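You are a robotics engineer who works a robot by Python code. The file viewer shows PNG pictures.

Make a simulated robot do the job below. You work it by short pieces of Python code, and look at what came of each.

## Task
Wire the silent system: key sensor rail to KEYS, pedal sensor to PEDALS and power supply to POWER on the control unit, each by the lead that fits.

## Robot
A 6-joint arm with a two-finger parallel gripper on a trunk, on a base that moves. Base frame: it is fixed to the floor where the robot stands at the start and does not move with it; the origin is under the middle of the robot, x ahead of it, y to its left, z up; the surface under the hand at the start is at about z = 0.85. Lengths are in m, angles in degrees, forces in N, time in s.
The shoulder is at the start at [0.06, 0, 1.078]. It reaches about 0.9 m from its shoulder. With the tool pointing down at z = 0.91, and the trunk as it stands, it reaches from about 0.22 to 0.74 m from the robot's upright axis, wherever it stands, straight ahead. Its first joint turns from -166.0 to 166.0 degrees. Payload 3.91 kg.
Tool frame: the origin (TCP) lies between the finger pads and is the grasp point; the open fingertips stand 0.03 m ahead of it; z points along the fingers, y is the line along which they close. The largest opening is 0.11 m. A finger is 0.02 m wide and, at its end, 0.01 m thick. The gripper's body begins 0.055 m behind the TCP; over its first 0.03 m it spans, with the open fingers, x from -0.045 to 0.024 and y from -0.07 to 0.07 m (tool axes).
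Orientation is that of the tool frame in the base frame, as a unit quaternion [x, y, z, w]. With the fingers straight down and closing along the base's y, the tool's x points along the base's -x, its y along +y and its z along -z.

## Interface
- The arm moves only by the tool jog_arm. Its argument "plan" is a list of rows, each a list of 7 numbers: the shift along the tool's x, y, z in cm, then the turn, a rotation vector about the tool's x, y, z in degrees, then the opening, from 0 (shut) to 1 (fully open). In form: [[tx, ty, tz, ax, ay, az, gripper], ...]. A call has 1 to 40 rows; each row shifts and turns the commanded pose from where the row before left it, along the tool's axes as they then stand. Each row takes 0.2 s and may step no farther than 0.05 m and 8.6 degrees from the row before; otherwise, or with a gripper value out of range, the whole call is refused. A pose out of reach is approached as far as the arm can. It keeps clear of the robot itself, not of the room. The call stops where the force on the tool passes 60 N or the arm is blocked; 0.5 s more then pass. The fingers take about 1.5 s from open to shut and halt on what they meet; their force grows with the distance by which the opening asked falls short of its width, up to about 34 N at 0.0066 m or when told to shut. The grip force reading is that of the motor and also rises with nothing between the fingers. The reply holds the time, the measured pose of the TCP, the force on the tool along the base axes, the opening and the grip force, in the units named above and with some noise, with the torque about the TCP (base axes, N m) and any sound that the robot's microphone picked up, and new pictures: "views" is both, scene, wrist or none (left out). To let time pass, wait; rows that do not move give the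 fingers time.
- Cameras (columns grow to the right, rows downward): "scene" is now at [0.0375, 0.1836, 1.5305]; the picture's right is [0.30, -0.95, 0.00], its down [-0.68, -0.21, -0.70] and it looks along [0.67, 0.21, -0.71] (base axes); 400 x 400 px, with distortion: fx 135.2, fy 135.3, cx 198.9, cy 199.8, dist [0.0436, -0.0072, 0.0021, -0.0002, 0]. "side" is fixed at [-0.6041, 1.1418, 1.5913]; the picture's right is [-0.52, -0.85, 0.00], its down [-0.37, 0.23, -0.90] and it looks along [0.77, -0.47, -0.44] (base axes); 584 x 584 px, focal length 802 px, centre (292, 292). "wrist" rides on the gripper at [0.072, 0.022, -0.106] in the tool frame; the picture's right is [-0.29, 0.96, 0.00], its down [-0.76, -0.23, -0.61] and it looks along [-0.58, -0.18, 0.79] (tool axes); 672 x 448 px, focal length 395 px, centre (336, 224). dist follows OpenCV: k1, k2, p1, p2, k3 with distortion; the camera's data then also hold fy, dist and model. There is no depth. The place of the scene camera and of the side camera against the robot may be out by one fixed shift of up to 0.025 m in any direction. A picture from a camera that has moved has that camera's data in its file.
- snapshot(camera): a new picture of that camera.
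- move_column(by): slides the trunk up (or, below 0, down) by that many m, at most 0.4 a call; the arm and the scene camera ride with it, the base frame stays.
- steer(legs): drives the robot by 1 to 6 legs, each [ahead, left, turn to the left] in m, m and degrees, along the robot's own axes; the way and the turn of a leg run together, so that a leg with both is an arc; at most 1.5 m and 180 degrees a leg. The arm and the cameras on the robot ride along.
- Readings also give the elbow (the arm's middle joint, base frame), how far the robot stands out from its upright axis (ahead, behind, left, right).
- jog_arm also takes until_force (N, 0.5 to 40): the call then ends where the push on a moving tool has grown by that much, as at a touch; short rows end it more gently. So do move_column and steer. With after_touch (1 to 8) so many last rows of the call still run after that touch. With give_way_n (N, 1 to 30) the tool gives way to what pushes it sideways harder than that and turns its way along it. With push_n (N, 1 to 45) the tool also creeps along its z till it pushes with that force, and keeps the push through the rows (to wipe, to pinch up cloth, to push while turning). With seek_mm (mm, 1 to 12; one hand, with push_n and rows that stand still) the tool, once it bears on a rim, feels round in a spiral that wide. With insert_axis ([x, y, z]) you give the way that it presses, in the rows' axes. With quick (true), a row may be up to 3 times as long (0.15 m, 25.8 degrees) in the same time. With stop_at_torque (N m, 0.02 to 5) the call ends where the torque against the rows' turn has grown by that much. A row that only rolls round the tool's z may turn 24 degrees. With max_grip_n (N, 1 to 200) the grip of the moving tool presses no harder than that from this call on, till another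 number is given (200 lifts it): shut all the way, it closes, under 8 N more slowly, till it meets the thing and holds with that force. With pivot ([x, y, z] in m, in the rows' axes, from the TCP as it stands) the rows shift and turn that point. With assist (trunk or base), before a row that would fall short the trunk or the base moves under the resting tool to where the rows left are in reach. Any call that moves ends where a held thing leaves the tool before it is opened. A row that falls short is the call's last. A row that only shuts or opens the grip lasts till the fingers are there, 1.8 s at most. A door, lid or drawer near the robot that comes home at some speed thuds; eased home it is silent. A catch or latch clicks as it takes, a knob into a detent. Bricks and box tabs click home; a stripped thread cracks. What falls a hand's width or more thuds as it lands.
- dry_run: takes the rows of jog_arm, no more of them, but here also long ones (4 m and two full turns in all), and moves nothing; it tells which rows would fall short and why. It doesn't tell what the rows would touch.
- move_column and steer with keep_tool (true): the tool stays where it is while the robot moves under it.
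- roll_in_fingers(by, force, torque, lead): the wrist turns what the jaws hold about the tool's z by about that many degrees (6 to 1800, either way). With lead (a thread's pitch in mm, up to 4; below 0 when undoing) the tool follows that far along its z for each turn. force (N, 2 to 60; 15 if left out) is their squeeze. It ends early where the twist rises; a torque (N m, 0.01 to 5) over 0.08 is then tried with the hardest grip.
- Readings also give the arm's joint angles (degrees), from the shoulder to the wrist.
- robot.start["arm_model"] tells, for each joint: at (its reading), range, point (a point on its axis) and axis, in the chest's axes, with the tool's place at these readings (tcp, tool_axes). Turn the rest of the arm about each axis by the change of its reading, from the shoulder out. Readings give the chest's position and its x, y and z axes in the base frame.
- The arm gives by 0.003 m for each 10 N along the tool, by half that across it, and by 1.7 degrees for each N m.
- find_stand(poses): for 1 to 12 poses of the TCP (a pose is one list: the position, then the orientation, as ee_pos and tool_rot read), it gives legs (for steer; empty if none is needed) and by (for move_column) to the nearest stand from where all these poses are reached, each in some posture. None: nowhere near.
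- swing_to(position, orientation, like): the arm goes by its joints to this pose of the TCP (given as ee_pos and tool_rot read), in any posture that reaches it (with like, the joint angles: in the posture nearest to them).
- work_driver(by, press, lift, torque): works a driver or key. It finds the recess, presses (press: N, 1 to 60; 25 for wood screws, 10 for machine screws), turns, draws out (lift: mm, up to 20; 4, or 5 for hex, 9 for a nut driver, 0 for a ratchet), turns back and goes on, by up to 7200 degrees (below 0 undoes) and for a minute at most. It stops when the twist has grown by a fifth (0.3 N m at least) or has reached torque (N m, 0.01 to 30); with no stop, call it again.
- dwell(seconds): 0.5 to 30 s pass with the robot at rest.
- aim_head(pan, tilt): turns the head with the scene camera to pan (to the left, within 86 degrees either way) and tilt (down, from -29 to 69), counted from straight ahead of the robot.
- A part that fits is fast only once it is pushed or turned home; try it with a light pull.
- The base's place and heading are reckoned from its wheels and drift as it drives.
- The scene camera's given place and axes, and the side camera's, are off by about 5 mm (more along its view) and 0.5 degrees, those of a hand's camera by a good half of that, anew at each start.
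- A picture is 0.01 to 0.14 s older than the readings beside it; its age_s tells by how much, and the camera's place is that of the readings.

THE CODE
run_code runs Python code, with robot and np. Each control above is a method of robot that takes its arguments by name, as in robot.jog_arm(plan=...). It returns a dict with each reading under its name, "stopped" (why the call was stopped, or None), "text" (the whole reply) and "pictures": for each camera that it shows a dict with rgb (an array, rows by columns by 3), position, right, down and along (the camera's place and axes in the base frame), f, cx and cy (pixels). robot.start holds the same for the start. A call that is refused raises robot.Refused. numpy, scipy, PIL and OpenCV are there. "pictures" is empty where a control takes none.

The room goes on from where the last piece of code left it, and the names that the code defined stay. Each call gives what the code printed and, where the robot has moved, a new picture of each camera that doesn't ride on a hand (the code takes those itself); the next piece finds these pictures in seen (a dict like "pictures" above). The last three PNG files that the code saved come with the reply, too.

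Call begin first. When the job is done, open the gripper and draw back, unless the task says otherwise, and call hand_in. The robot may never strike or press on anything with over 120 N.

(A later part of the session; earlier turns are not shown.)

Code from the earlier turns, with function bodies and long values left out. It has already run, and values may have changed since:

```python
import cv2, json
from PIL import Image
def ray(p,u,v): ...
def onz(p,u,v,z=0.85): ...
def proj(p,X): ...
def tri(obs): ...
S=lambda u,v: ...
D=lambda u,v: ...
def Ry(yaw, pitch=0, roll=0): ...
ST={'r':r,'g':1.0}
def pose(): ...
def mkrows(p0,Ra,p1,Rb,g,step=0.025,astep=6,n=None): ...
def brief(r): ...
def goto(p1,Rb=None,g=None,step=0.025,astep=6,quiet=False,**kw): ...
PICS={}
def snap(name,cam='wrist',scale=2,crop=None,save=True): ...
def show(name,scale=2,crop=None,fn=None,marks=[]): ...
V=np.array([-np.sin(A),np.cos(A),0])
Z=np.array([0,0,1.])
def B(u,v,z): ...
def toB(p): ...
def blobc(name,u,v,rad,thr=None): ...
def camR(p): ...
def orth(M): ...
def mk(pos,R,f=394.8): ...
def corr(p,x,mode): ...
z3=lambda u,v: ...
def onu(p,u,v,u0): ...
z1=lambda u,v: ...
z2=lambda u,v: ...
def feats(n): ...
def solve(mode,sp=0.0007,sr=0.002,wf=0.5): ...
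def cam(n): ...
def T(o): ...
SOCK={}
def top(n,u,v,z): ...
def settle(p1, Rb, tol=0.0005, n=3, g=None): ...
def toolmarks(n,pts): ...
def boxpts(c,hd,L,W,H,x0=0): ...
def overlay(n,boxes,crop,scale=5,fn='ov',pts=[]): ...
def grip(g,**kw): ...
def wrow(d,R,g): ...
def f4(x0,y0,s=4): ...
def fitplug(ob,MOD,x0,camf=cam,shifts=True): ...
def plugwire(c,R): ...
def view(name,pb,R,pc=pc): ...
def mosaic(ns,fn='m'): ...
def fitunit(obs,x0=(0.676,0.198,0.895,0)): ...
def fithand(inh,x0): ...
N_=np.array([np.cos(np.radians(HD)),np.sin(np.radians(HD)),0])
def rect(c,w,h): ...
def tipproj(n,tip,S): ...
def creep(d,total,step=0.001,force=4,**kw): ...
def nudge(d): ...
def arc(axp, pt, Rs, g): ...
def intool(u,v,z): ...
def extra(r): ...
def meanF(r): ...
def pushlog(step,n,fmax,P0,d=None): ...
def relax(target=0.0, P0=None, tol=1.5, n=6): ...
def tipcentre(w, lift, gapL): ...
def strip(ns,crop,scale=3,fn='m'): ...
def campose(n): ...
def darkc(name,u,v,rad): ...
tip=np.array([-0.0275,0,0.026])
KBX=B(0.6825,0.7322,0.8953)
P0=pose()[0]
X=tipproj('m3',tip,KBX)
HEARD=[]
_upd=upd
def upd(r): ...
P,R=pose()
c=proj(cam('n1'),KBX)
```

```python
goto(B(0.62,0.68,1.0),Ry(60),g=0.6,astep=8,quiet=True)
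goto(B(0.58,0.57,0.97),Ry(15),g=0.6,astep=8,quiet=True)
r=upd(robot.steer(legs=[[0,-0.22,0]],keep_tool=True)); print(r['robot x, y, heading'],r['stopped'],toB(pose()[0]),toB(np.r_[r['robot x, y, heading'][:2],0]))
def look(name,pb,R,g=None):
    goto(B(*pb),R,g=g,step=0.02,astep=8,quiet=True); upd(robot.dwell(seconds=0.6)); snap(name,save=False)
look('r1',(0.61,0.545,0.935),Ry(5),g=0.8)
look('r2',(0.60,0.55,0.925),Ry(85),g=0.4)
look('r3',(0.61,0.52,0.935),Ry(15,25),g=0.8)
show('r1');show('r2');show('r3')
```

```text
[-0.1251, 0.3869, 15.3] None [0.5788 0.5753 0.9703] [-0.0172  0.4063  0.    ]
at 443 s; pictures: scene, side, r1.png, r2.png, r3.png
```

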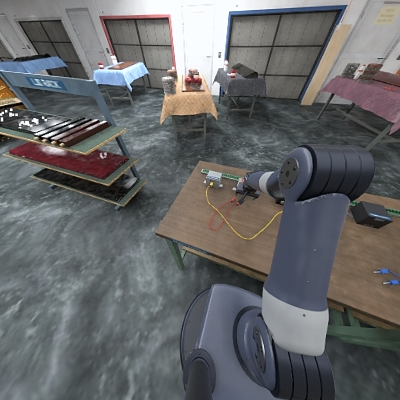

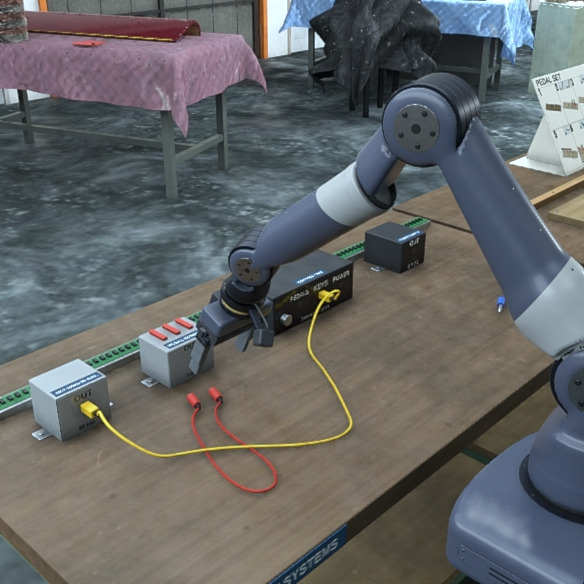

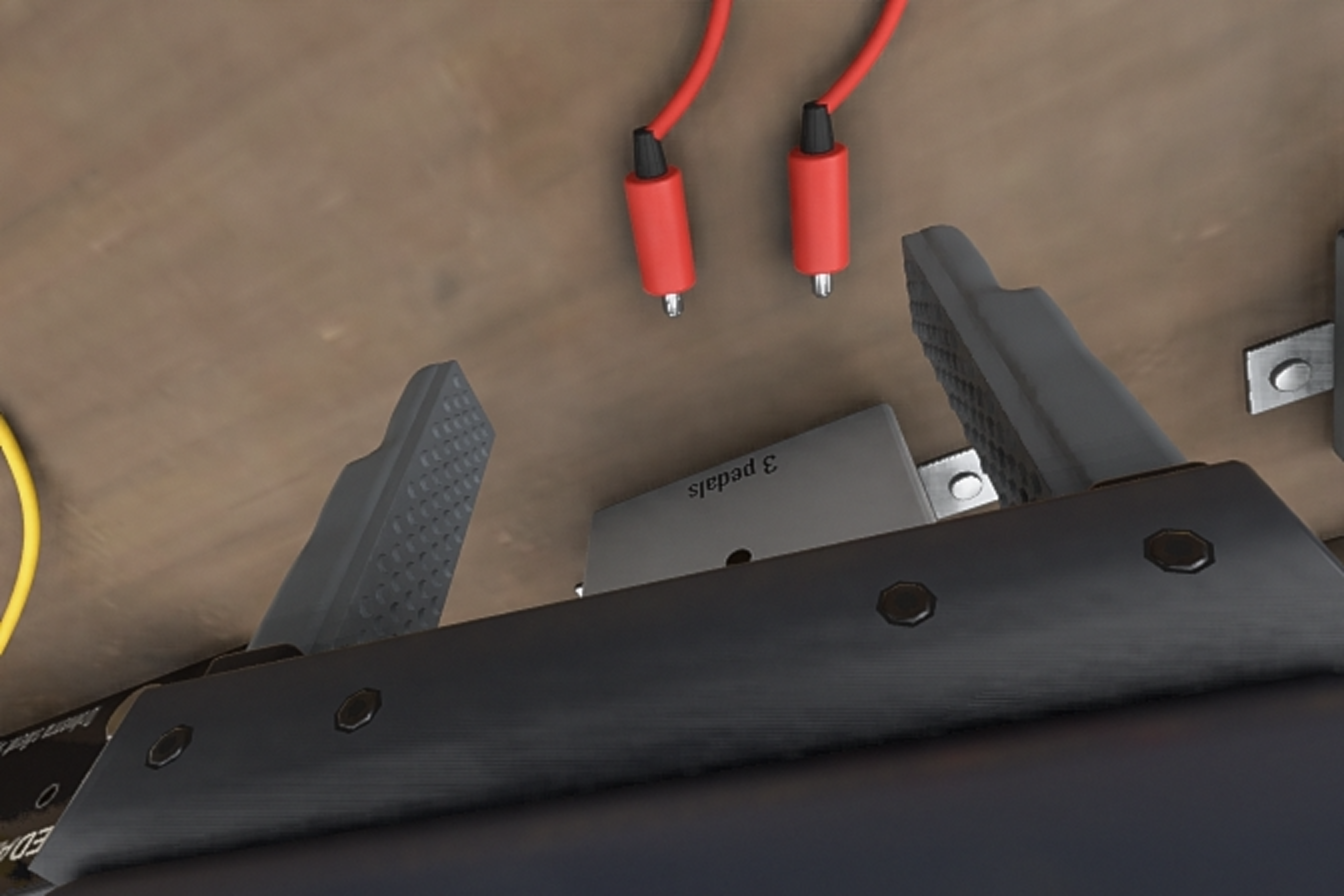

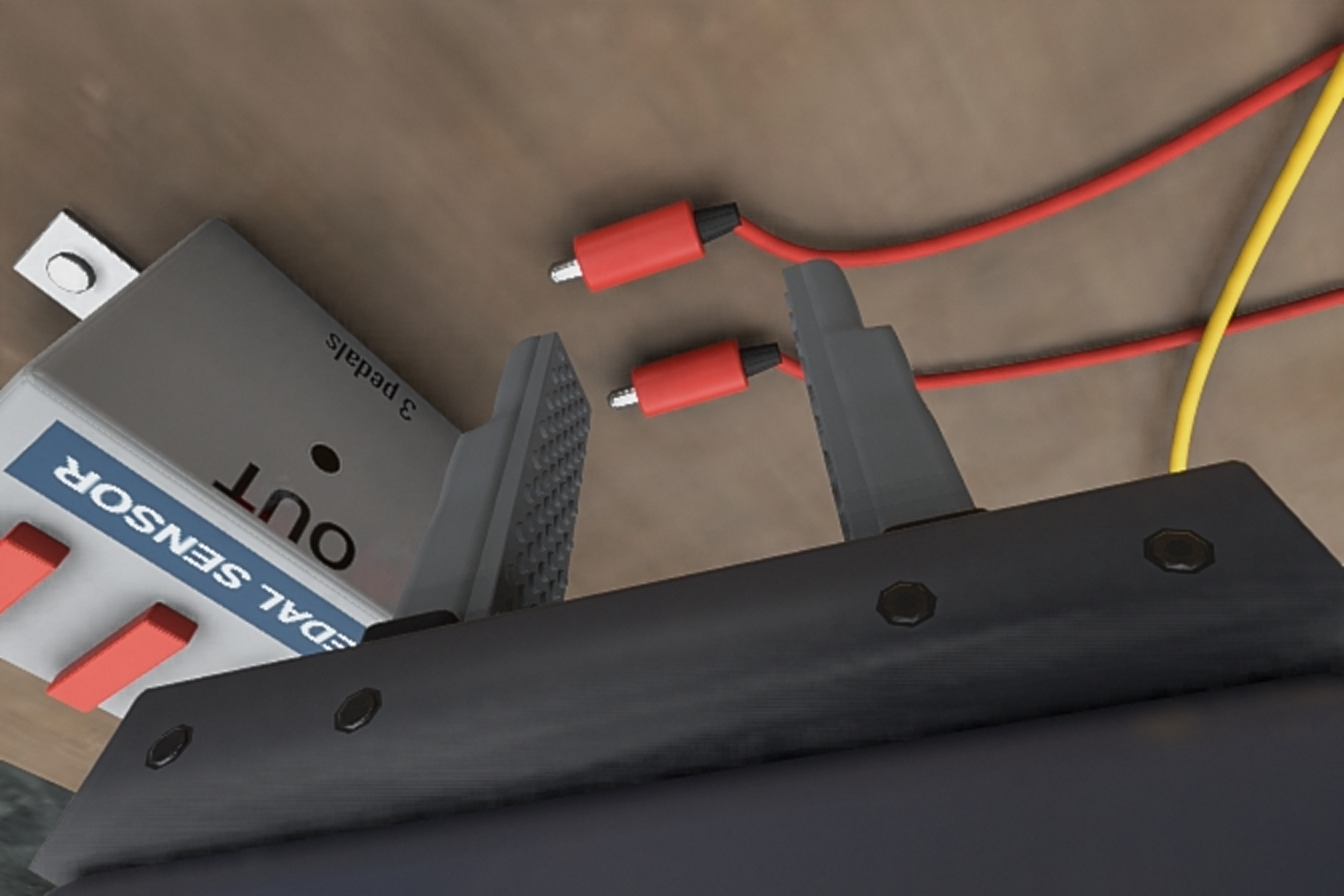

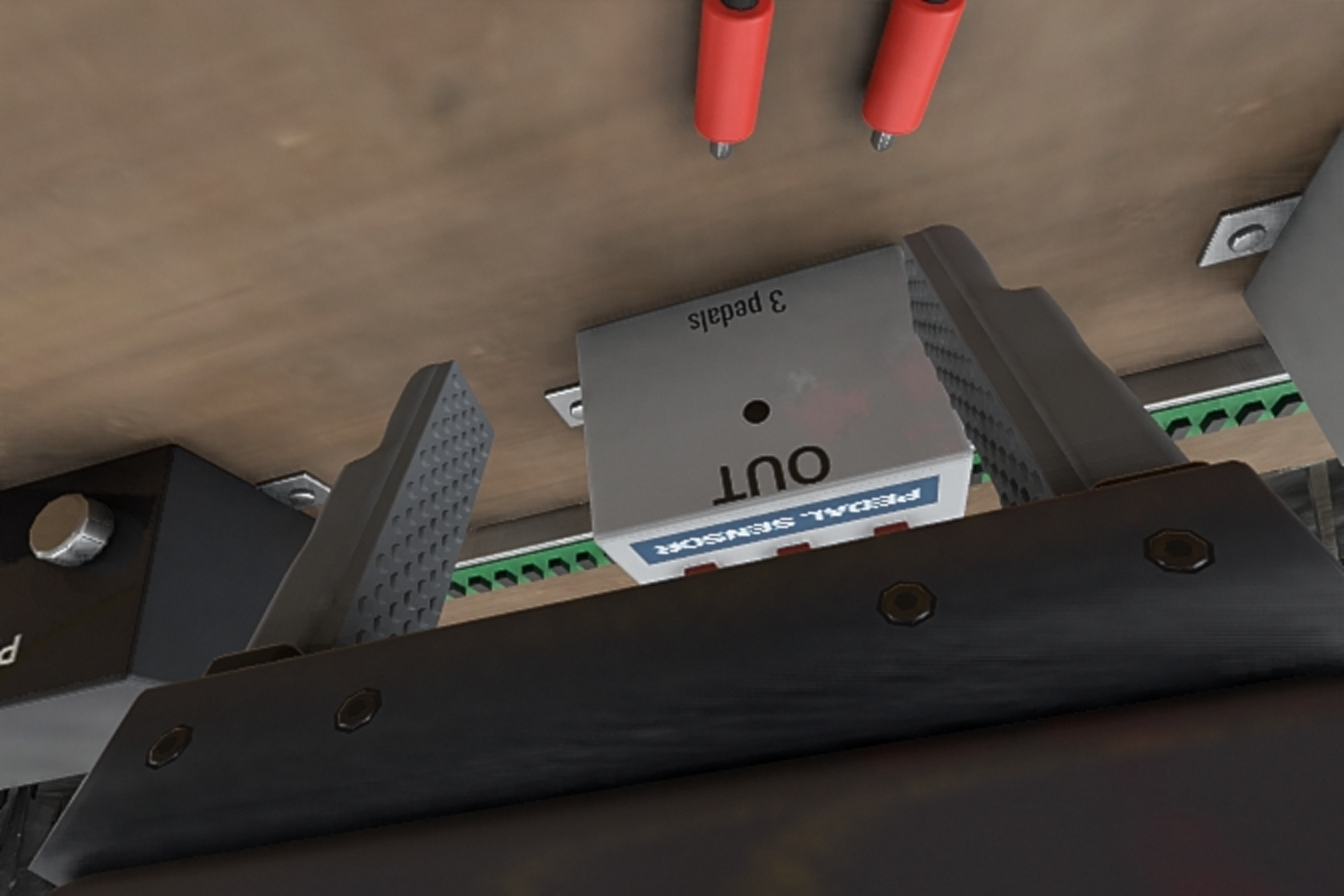

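```python
show('r2',8,(260,85,410,220),fn='z1')
show('r1',8,(300,40,440,170),fn='z2')
o=[('r2',*darkc('r2',162.5,229,11)),('r3',*darkc('r3',378,205.5,11))]; PB,e=T(o); print(PB,e,[top(n,u,v,0.895) for n,u,v in o])
# rectified face views of the sockets, 1 px = 0.1 mm
def face(n,c,w=0.016,res=0.0001):
    k=int(w/res); t=(np.arange(k)-k/2+.5)*res
    G=np.array([[proj(cam(n),c-V*a-Z*b)-0.5 for a in t] for b in t],np.float32)
    im=cv2.remap(np.ascontiguousarray(PICS[n]['rgb']),G[...,0],G[...,1],cv2.INTER_CUBIC)
    im=cv2.resize(np.clip(im.astype(float)*1.8,0,255).astype(np.uint8),None,fx=2,fy=2)
    for i in range(0,2*k,20): im[0:6,i]=(0,255,0)
    return im
Image.fromarray(np.hstack([face('r3',B(*PB)),face('c3',B(*SOCK['ped'])),face('c3',B(*SOCK['pow'])),face('c2',B(*SOCK['ped'])),face('c2',B(*SOCK['pow']))])).save('m.png')
```

```text
[0.6783 0.5261 0.8949] [0.0007, 0.0007] [array([0.6789, 0.5268, 0.895 ]), array([0.6772, 0.5256, 0.895 ])]
at 443 s; pictures: z1.png, z2.png, m.png
```

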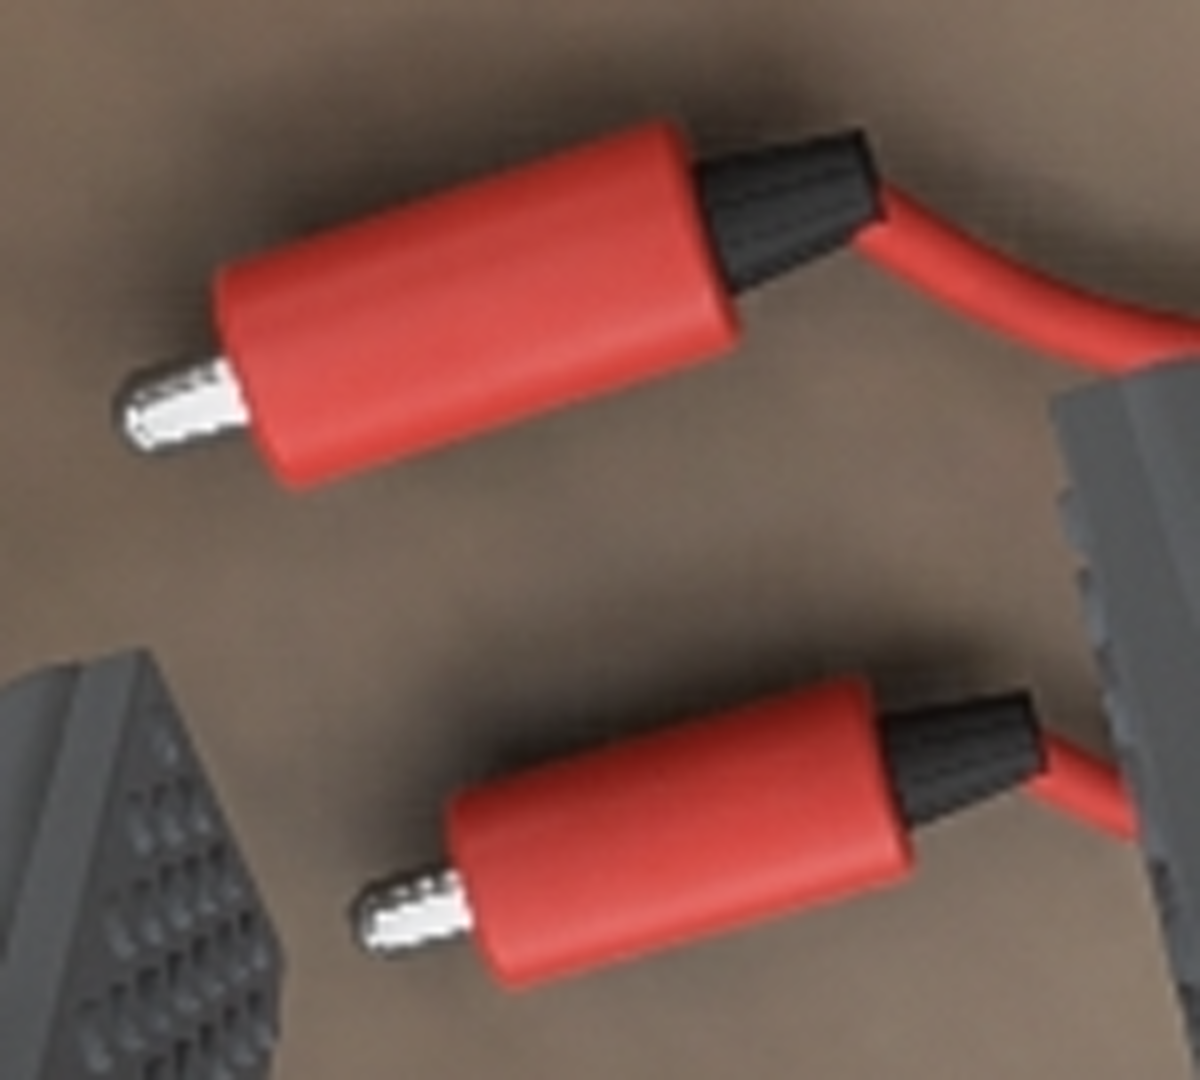

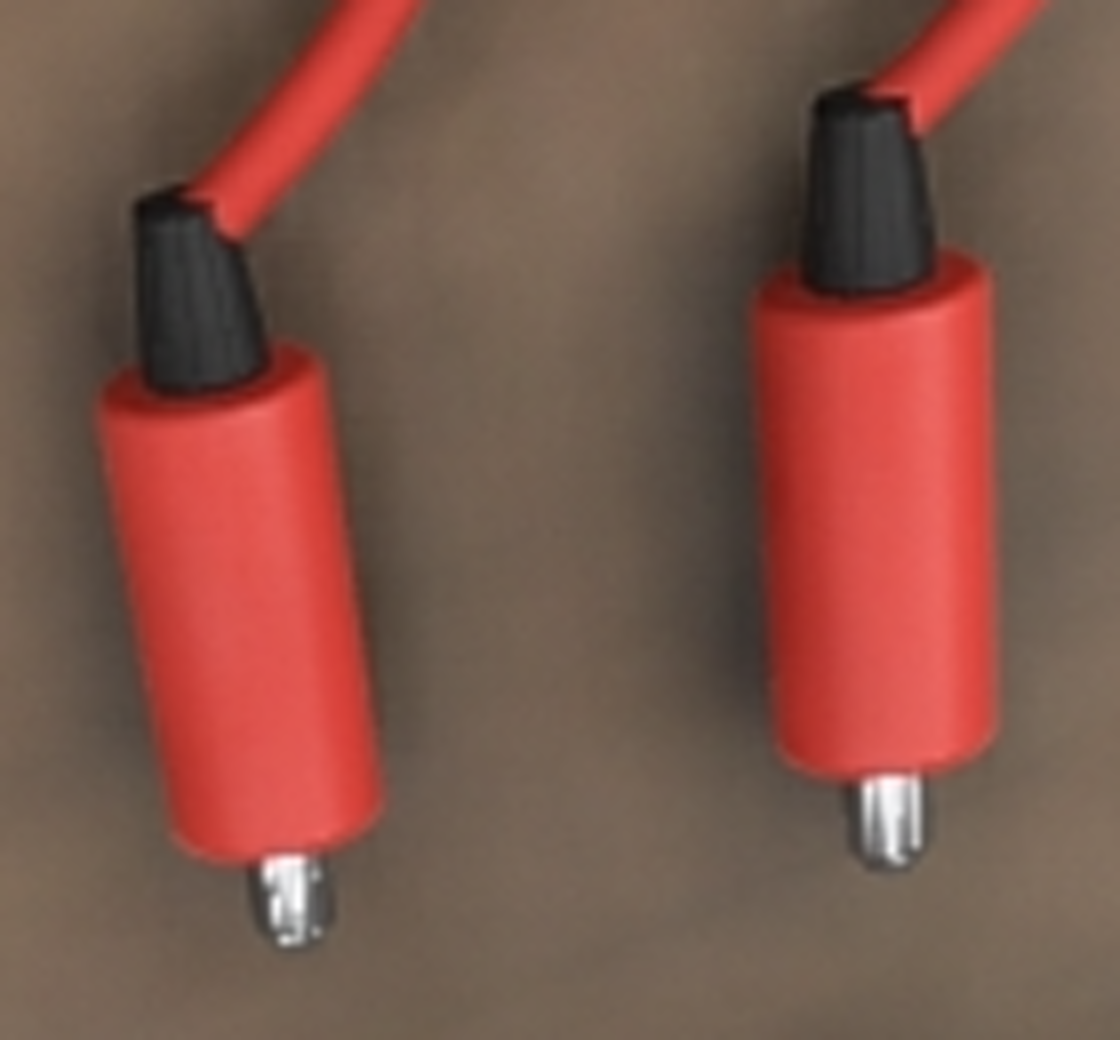

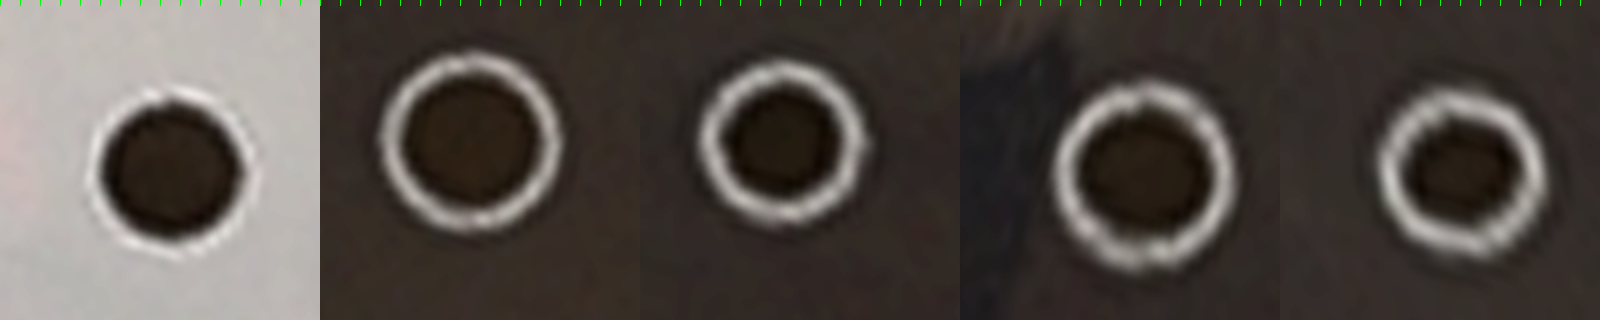

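```python
z1=f4(260,85,8); z2=f4(300,40,8)
def zz(n,c,z): return top(n,*c,z)
for nm_,pts in {'R2':[(110,420),(250,385),(705,228),(876,175)],'R1':[(350,922),(470,895),(885,775),(1040,730)]}.items():
    print(nm_,[zz('r2',z1(*c),0.857) for c in pts])
def width(n,c1,c2,z):
    o,d1=ray(cam(n),*c1); o,d2=ray(cam(n),*c2); m=(d1+d2)/2; L=(z-o[2])/m[2]; return 1000*L*np.linalg.norm(d1-d2)
print('body',width('r2',z1(440,195),z1(520,420),0.857),width('r1',z2(762,520),z2(995,505),0.857))
print('pin',width('r2',z1(175,362),z1(203,445),0.857),width('r1',z2(843,810),z2(935,806),0.857),width('r1',z2(248,885),z2(335,878),0.857))
goto(B(0.55,0.50,1.03),Ry(15),g=0.8,quiet=True)
r=upd(robot.steer(legs=[[0,-0.30,0]])); print(r['robot x, y, heading'],r['stopped'],toB(pose()[0]),toB(np.r_[r['robot x, y, heading'][:2],0]))
look('b1',(0.43,-0.07,0.97),Ry(15))
look('b2',(0.41,-0.09,0.925),Ry(50))
show('b1');show('b2')
```

```text
R2 [array([0.6269, 0.5344, 0.857 ]), array([0.6188, 0.5378, 0.857 ]), array([0.5919, 0.5463, 0.857 ]), array([0.5825, 0.5496, 0.857 ])]
R1 [array([0.6387, 0.5703, 0.857 ]), array([0.631 , 0.5735, 0.857 ]), array([0.6042, 0.5824, 0.857 ]), array([0.5946, 0.5856, 0.857 ])]
body 13.3807538182846 13.50558919285387
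pin 5.003722208200841 5.655381546520783 5.5486770188853605
[-0.0484, 0.0983, 15.0] None [0.5455 0.2024 1.0294] [-0.0204  0.1077  0.    ]
at 454 s; pictures: scene, side, b1.png, b2.png
```

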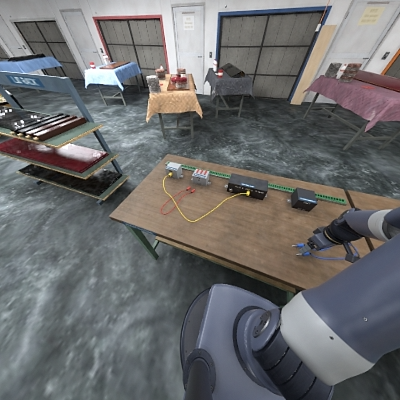

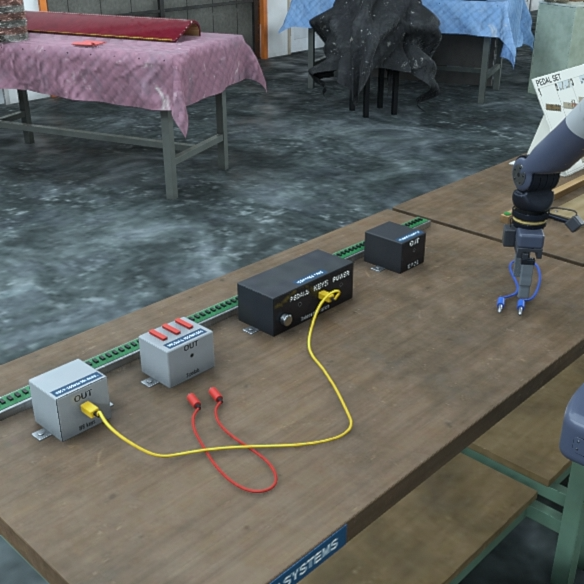

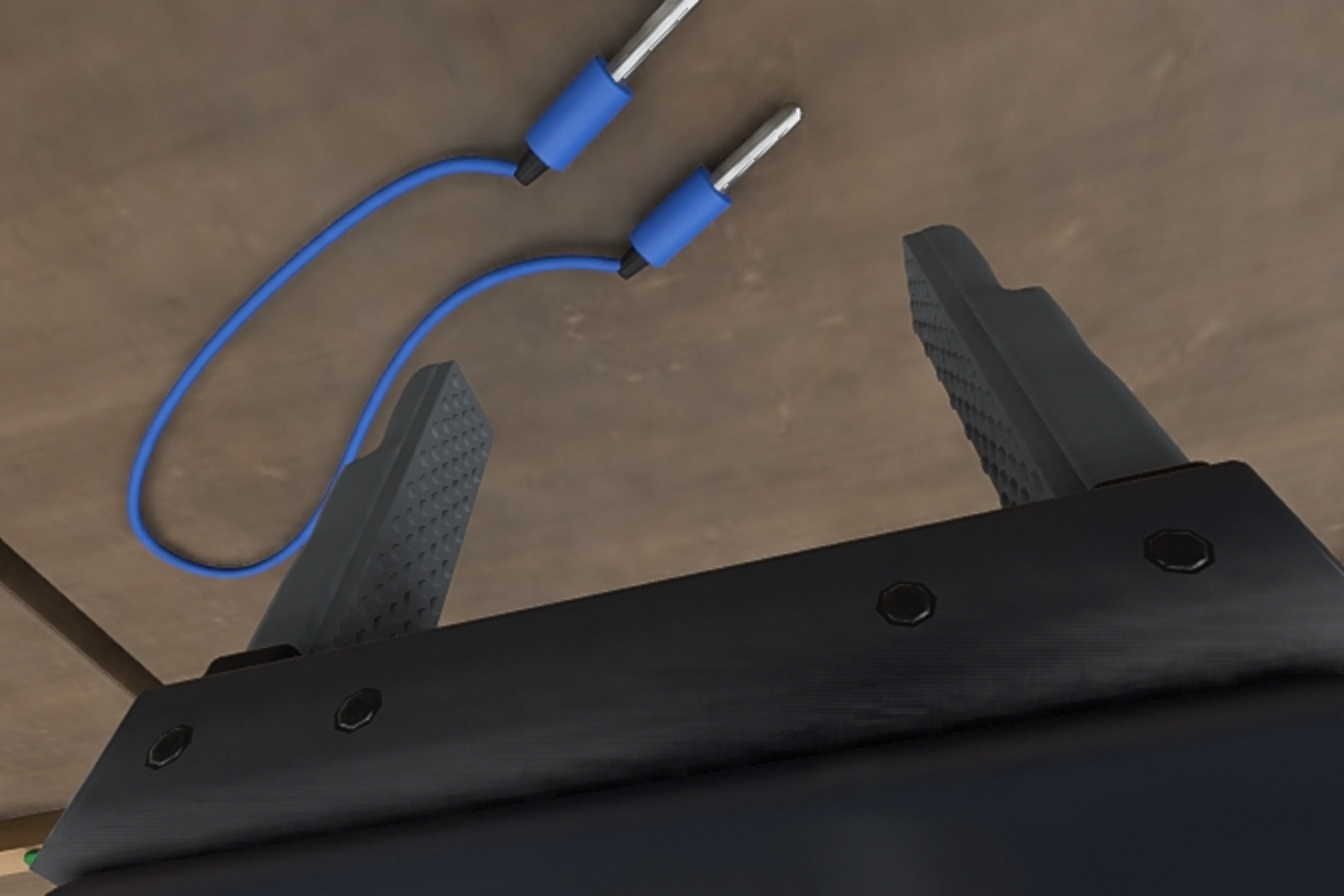

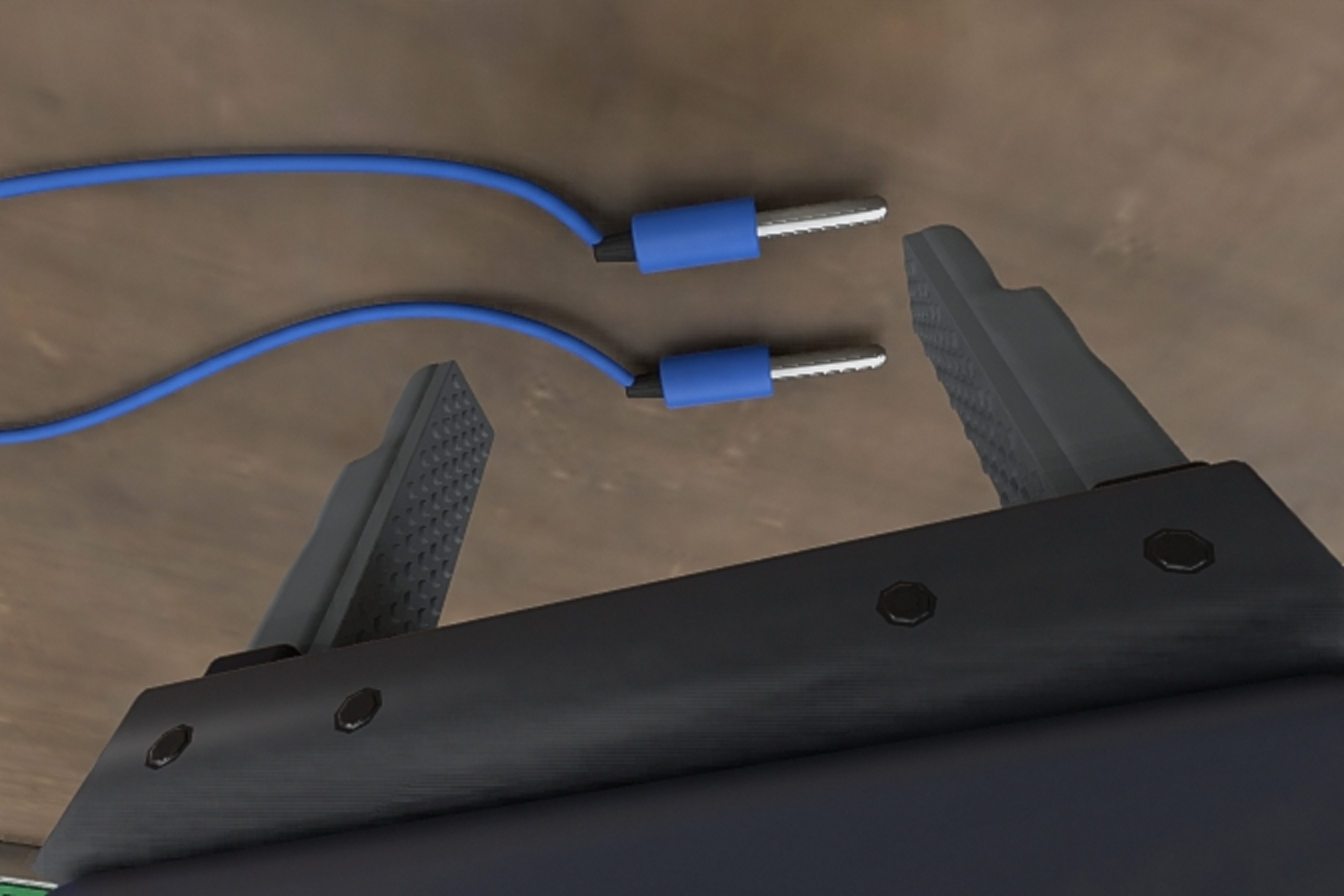

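```python
show('b2',7,(285,85,455,215),fn='z1')
look('q0',(0.52,0.10,1.0),Ry(15),g=0.8)
look('q1',(0.595,0.25,0.97),Ry(15),g=1.0)
look('q2',(0.60,0.17,0.975),Ry(15))
look('q3',(0.66,0.225,0.985),Ry(105),g=1.0)
mosaic(['q0','q1','q2','q3']); show('q3')
```

```text
at 466 s; pictures: scene, side, z1.png, m.png, q3.png
```

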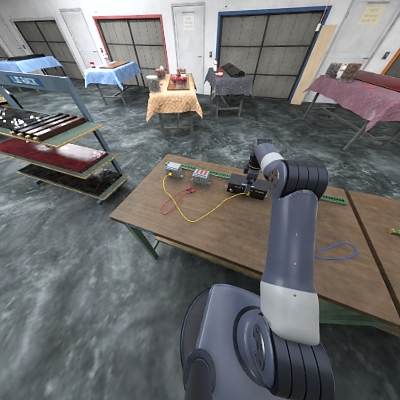

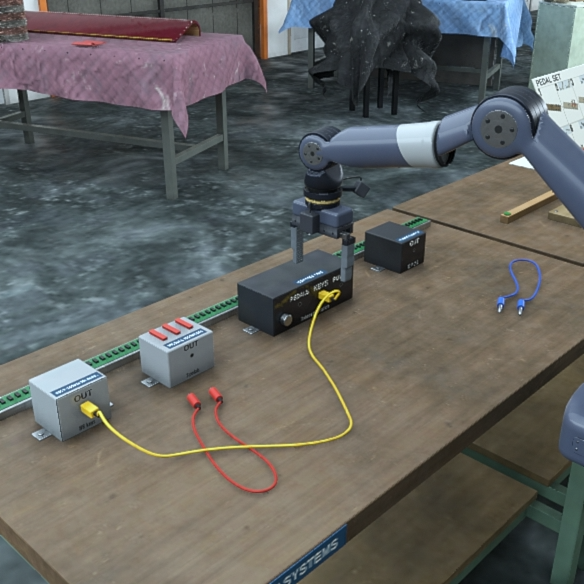

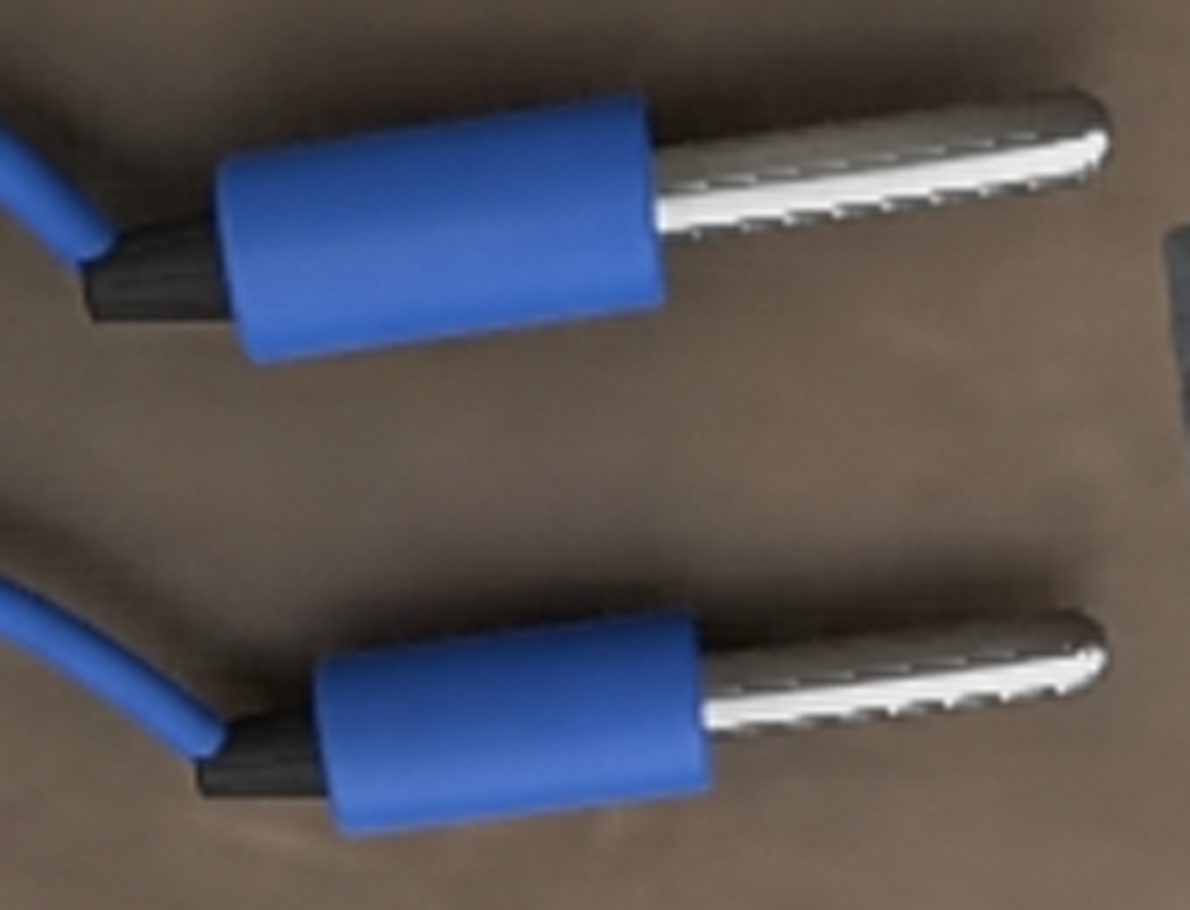

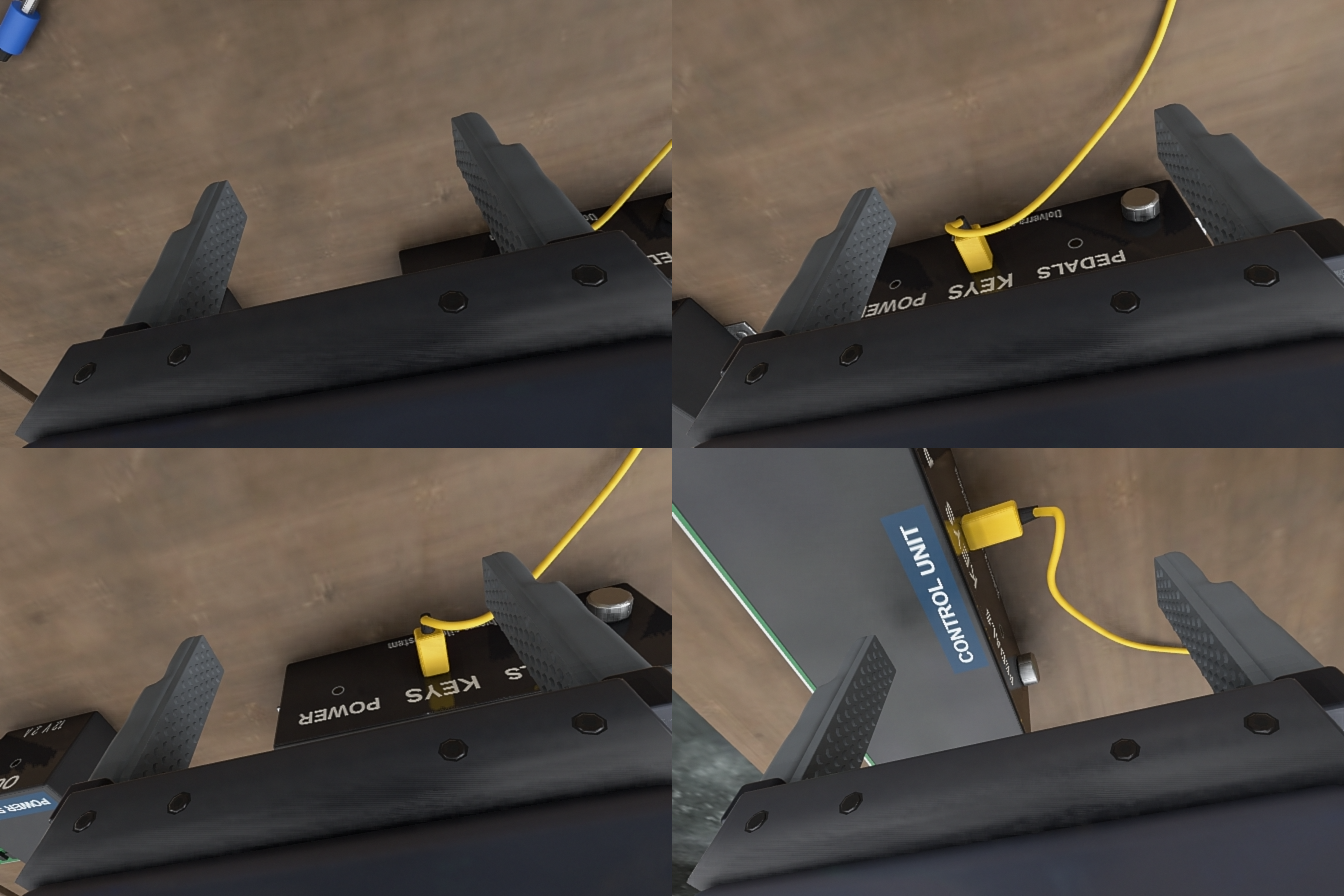

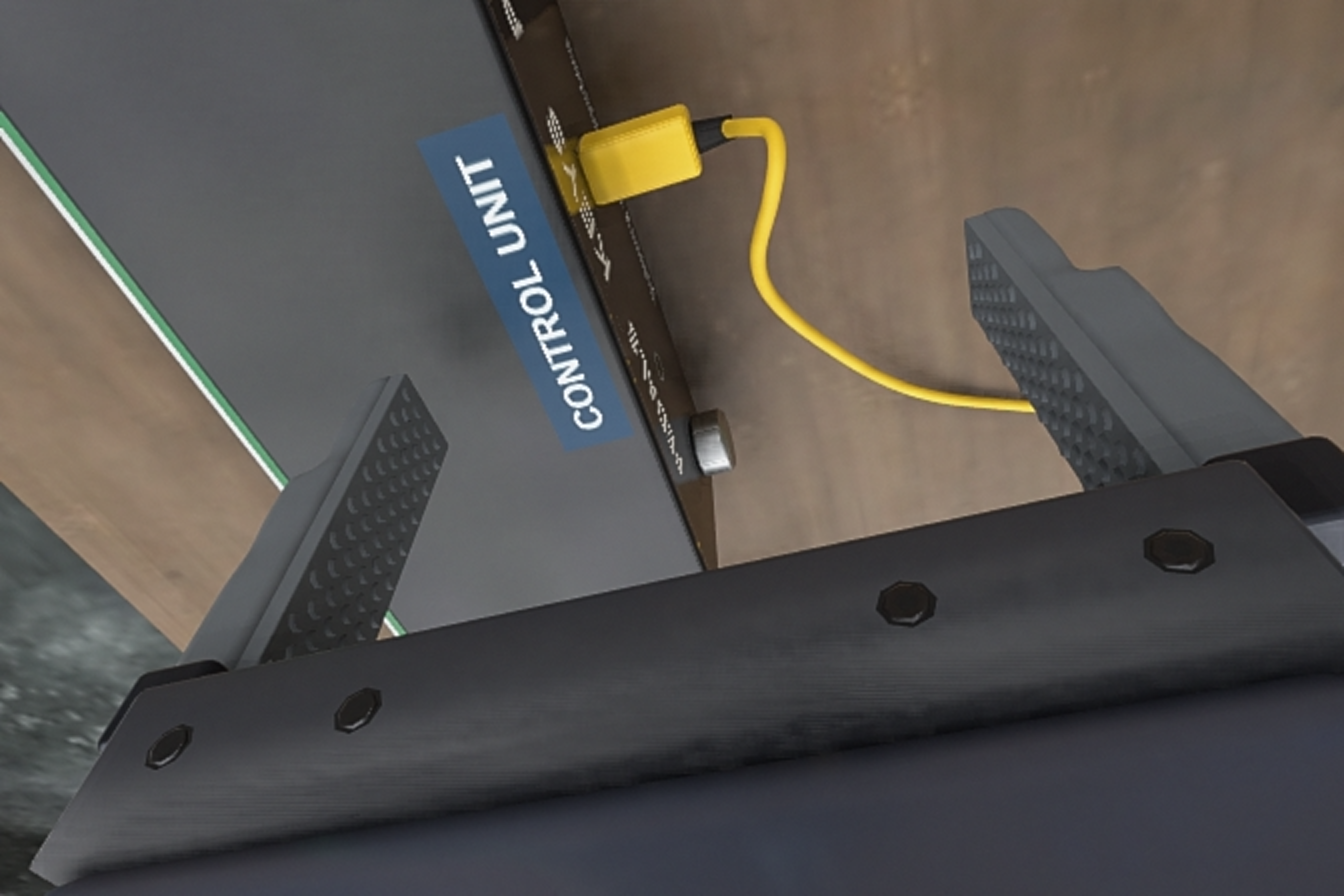

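```python
obs=[('q1','ped',blobc('q1',403.5,243,10)),('q1','pow',blobc('q1',223,285,9)),('q2','pow',blobc('q2',338,242,9))]
xu=fitunit(obs)
for n,k,c in obs: print(n,k,toB(onz(cam(n),*c,0.895)))
def ymask(n):
    im=PICS[n]['rgb'].astype(int); m=((im[...,0]>150)&(im[...,1]>120)&(im[...,2]<110)&(im[...,0]-im[...,2]>90)).astype(np.uint8)
    return cv2.distanceTransform(m,cv2.DIST_L2,3)-cv2.distanceTransform(1-m,cv2.DIST_L2,3)
D1=ymask('q1')
for c in [(775,160),(760,250),(775,305),(820,342),(870,372),(920,394),(980,404)]:
    o,d=ray(cam('q3'),c[0]/2,c[1]/2); best=None
    for z in np.arange(0.85,0.94,0.001):
        X=o+d*(z-o[2])/d[2]; u,v=proj(cam('q1'),X)
        if 0<=u<672 and 0<=v<448:
            s=D1[int(v),int(u)]
            if best is None or s>best[0]: best=(s,toB(X))
    print(c,best)
zb=f4(285,85,7)
print('blue body',width('b2',zb(430,128),zb(457,333),0.857),'pin',width('b2',zb(870,120),zb(882,213),0.857))
BL={}
for nm_,pts in {'B2':[(1111,135),(655,195),(228,258),(88,290)],'B1':[(1107,652),(700,695),(322,745),(200,778)]}.items():
    BL[nm_]=np.array([top('b2',*zb(*c),0.8568) for c in pts]); q=BL[nm_]; print(nm_,q,np.degrees(np.arctan2(*(q[0]-q[3])[[1,0]])),np.linalg.norm(np.diff(q,axis=0),axis=1))
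for k,(c1,c2) in {'B1tip':((800/2,107/2),zb(1107,652)),'B1rel':((624/2,273/2),zb(200,778)),'B2rel':((522/2,180/2),zb(88,290))}.items(): print(k,T([('b1',*c1),('b2',*c2)]))
```

```text
KEYS [0.676  0.2052 0.8951] yaw -1.0279086312205443 [-0.9  0.2 -0.8 -1.3  1.6  1.   0.1]
q1 ped [0.6772 0.2647 0.895 ]
q1 pow [0.6763 0.1458 0.895 ]
q2 pow [0.6741 0.1452 0.895 ]
(775, 160) (np.float32(3.2793), array([0.6315, 0.2084, 0.918 ]))
(760, 250) (np.float32(10.3786), array([0.6391, 0.2198, 0.935 ]))
(775, 305) (np.float32(3.6936), array([0.6394, 0.2543, 0.896 ]))
(820, 342) (np.float32(2.7386), array([0.6291, 0.28  , 0.879 ]))
(870, 372) (np.float32(2.7386), array([0.6158, 0.2968, 0.877 ]))
(920, 394) (np.float32(2.7386), array([0.5982, 0.3251, 0.857 ]))
(980, 404) (np.float32(2.7386), array([0.5778, 0.3367, 0.856 ]))
blue body 13.252846354806097 pin 5.918118326739679
B2 [[ 0.3849 -0.0507  0.8568]
 [ 0.3977 -0.0773  0.8568]
 [ 0.4105 -0.1029  0.8568]
 [ 0.4155 -0.1112  0.8568]] 116.8200025625446 [0.0295 0.0286 0.0098]
B1 [[ 0.42   -0.0331  0.8568]
 [ 0.4326 -0.0601  0.8568]
 [ 0.4454 -0.0855  0.8568]
 [ 0.4511 -0.0934  0.8568]] 117.26649898513068 [0.0298 0.0285 0.0098]
B1tip (array([ 0.4178, -0.0341,  0.8595]), [0.001, 0.001])
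B1rel (array([ 0.448 , -0.0931,  0.8594]), [0.0014, 0.0014])
B2rel (array([ 0.4142, -0.1107,  0.8575]), [0.001, 0.001])
at 466 s; pictures: none, as the robot has not moved
```

```python
goto(B(0.62,0.30,0.99),Ry(60),g=0.0,astep=8,quiet=True)
goto(B(0.60,0.37,0.92),Ry(15),g=0.0,astep=8,quiet=True)
goto(B(0.60,0.37,0.8815),Ry(15),step=0.004,until_force=3,quiet=True)
goto(B(0.545,0.26,0.8815),Ry(15),step=0.006,until_force=4,quiet=True)
goto(B(0.525,0.215,0.8815),Ry(15),step=0.006,until_force=4)
goto(B(0.53,0.235,0.885),Ry(15),step=0.006,quiet=True)
goto(B(0.54,0.26,0.95),Ry(15),step=0.01,quiet=True)
look('q4',(0.595,0.25,0.99),Ry(15),g=1.0)
show('q4'); snap('s12','side',scale=3,crop=(180,220,500,480))
```

```text
t 481.5 p [0.4474 0.3466 0.8808] yaw/roll/pitch [14.9  0.2  0.1] F [-0.7, 0.6, 0.7] T [0.03, 0.02, 0.04] w 0.0001 gf 0.2 stop None
   > joints allow a turn about the tool's z of: [160.0, -180.0]
at 486 s; pictures: scene, side, q4.png, s12.png
```

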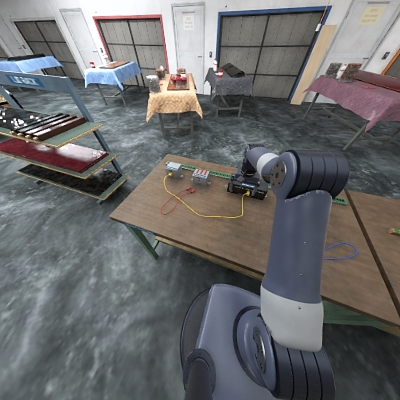

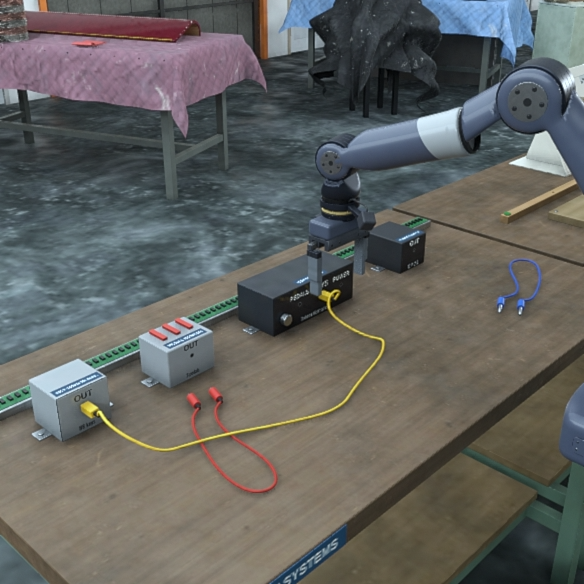

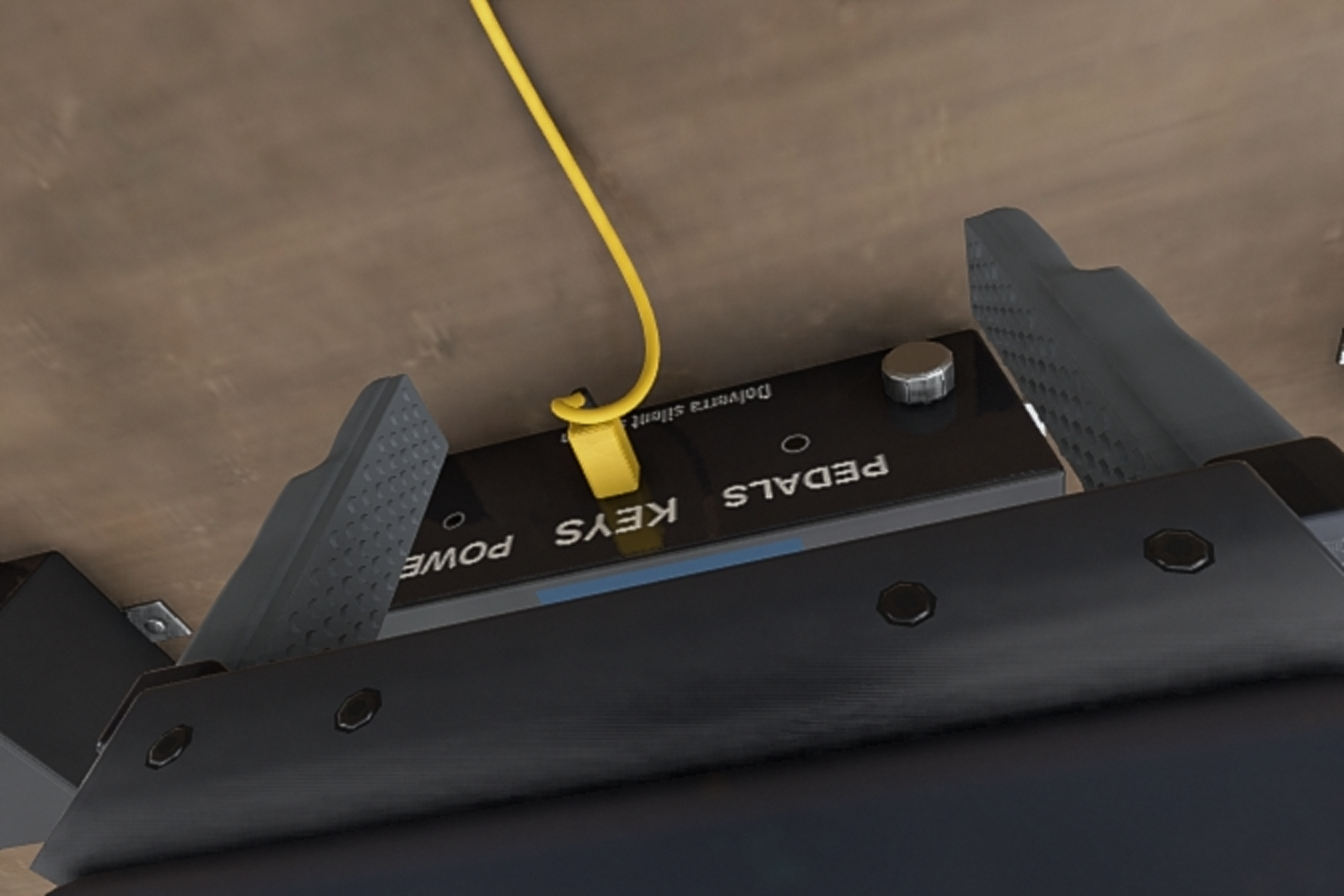

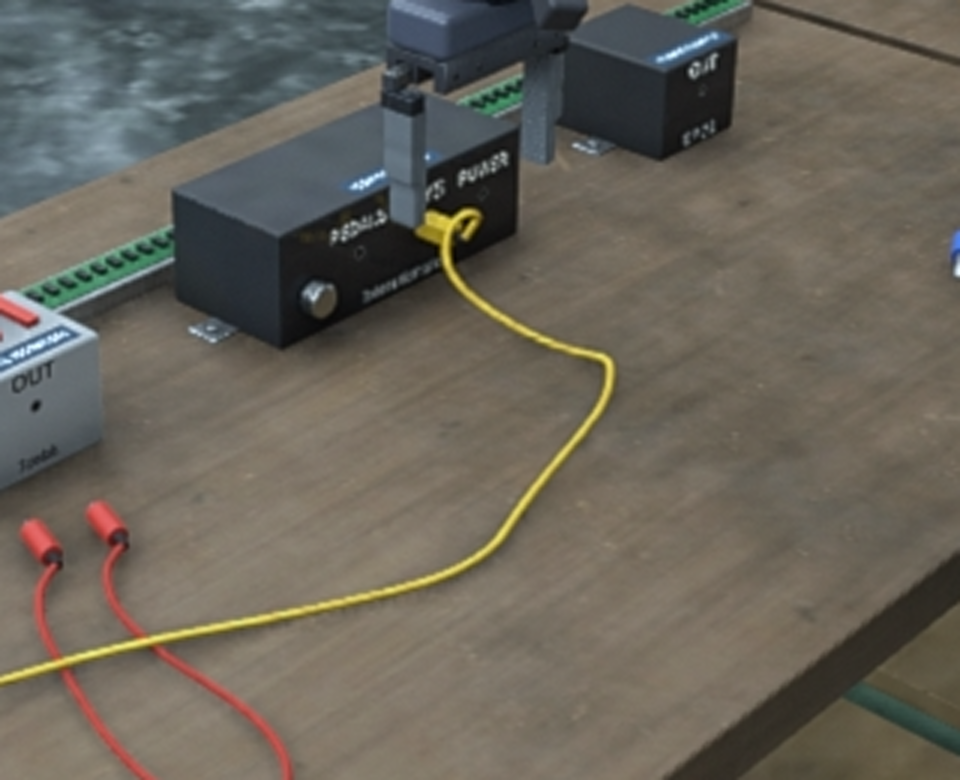

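```python
snap('sc','scene',scale=3); snap('sd','side',scale=2); snap('w0',scale=2)
r=upd(robot.dwell(seconds=0.5)); print(r['text'])
```

```text
time_s: 487.0
ee_pos: [0.5078, 0.4, 0.9897]
tool_rot: [-0.134, 0.991, -0.001, -0.002]
wrist_force: [0.0, -0.5, -0.5]
mean force: [-0.16, 0.36, -0.04]
wrist_torque: [0.01, 0.0, 0.02]
grip_width: 0.11
grasp_force: 0.1
joint angles: [-14.9, 51.0, 0.0, 57.3, 0.0, 71.9, 14.5]
elbow: [0.2387, 0.2475, 1.3315]
trunk travel left (down, up): [-0.518, 0.072]
robot x, y, heading: [-0.0485, 0.0983, 15.0]
stands out: [0.663, 0.296, 0.296, 0.296]
chest position: [-0.048, 0.0979, 1.0778]
chest axes: [[0.966, 0.2586, -0.0011], [-0.2586, 0.966, -0.0008], [0.0008, 0.0011, 1.0]]
head pan, tilt: [20.0, 50.0]
at 487 s; pictures: scene, side, sc.png, sd.png, w0.png
```

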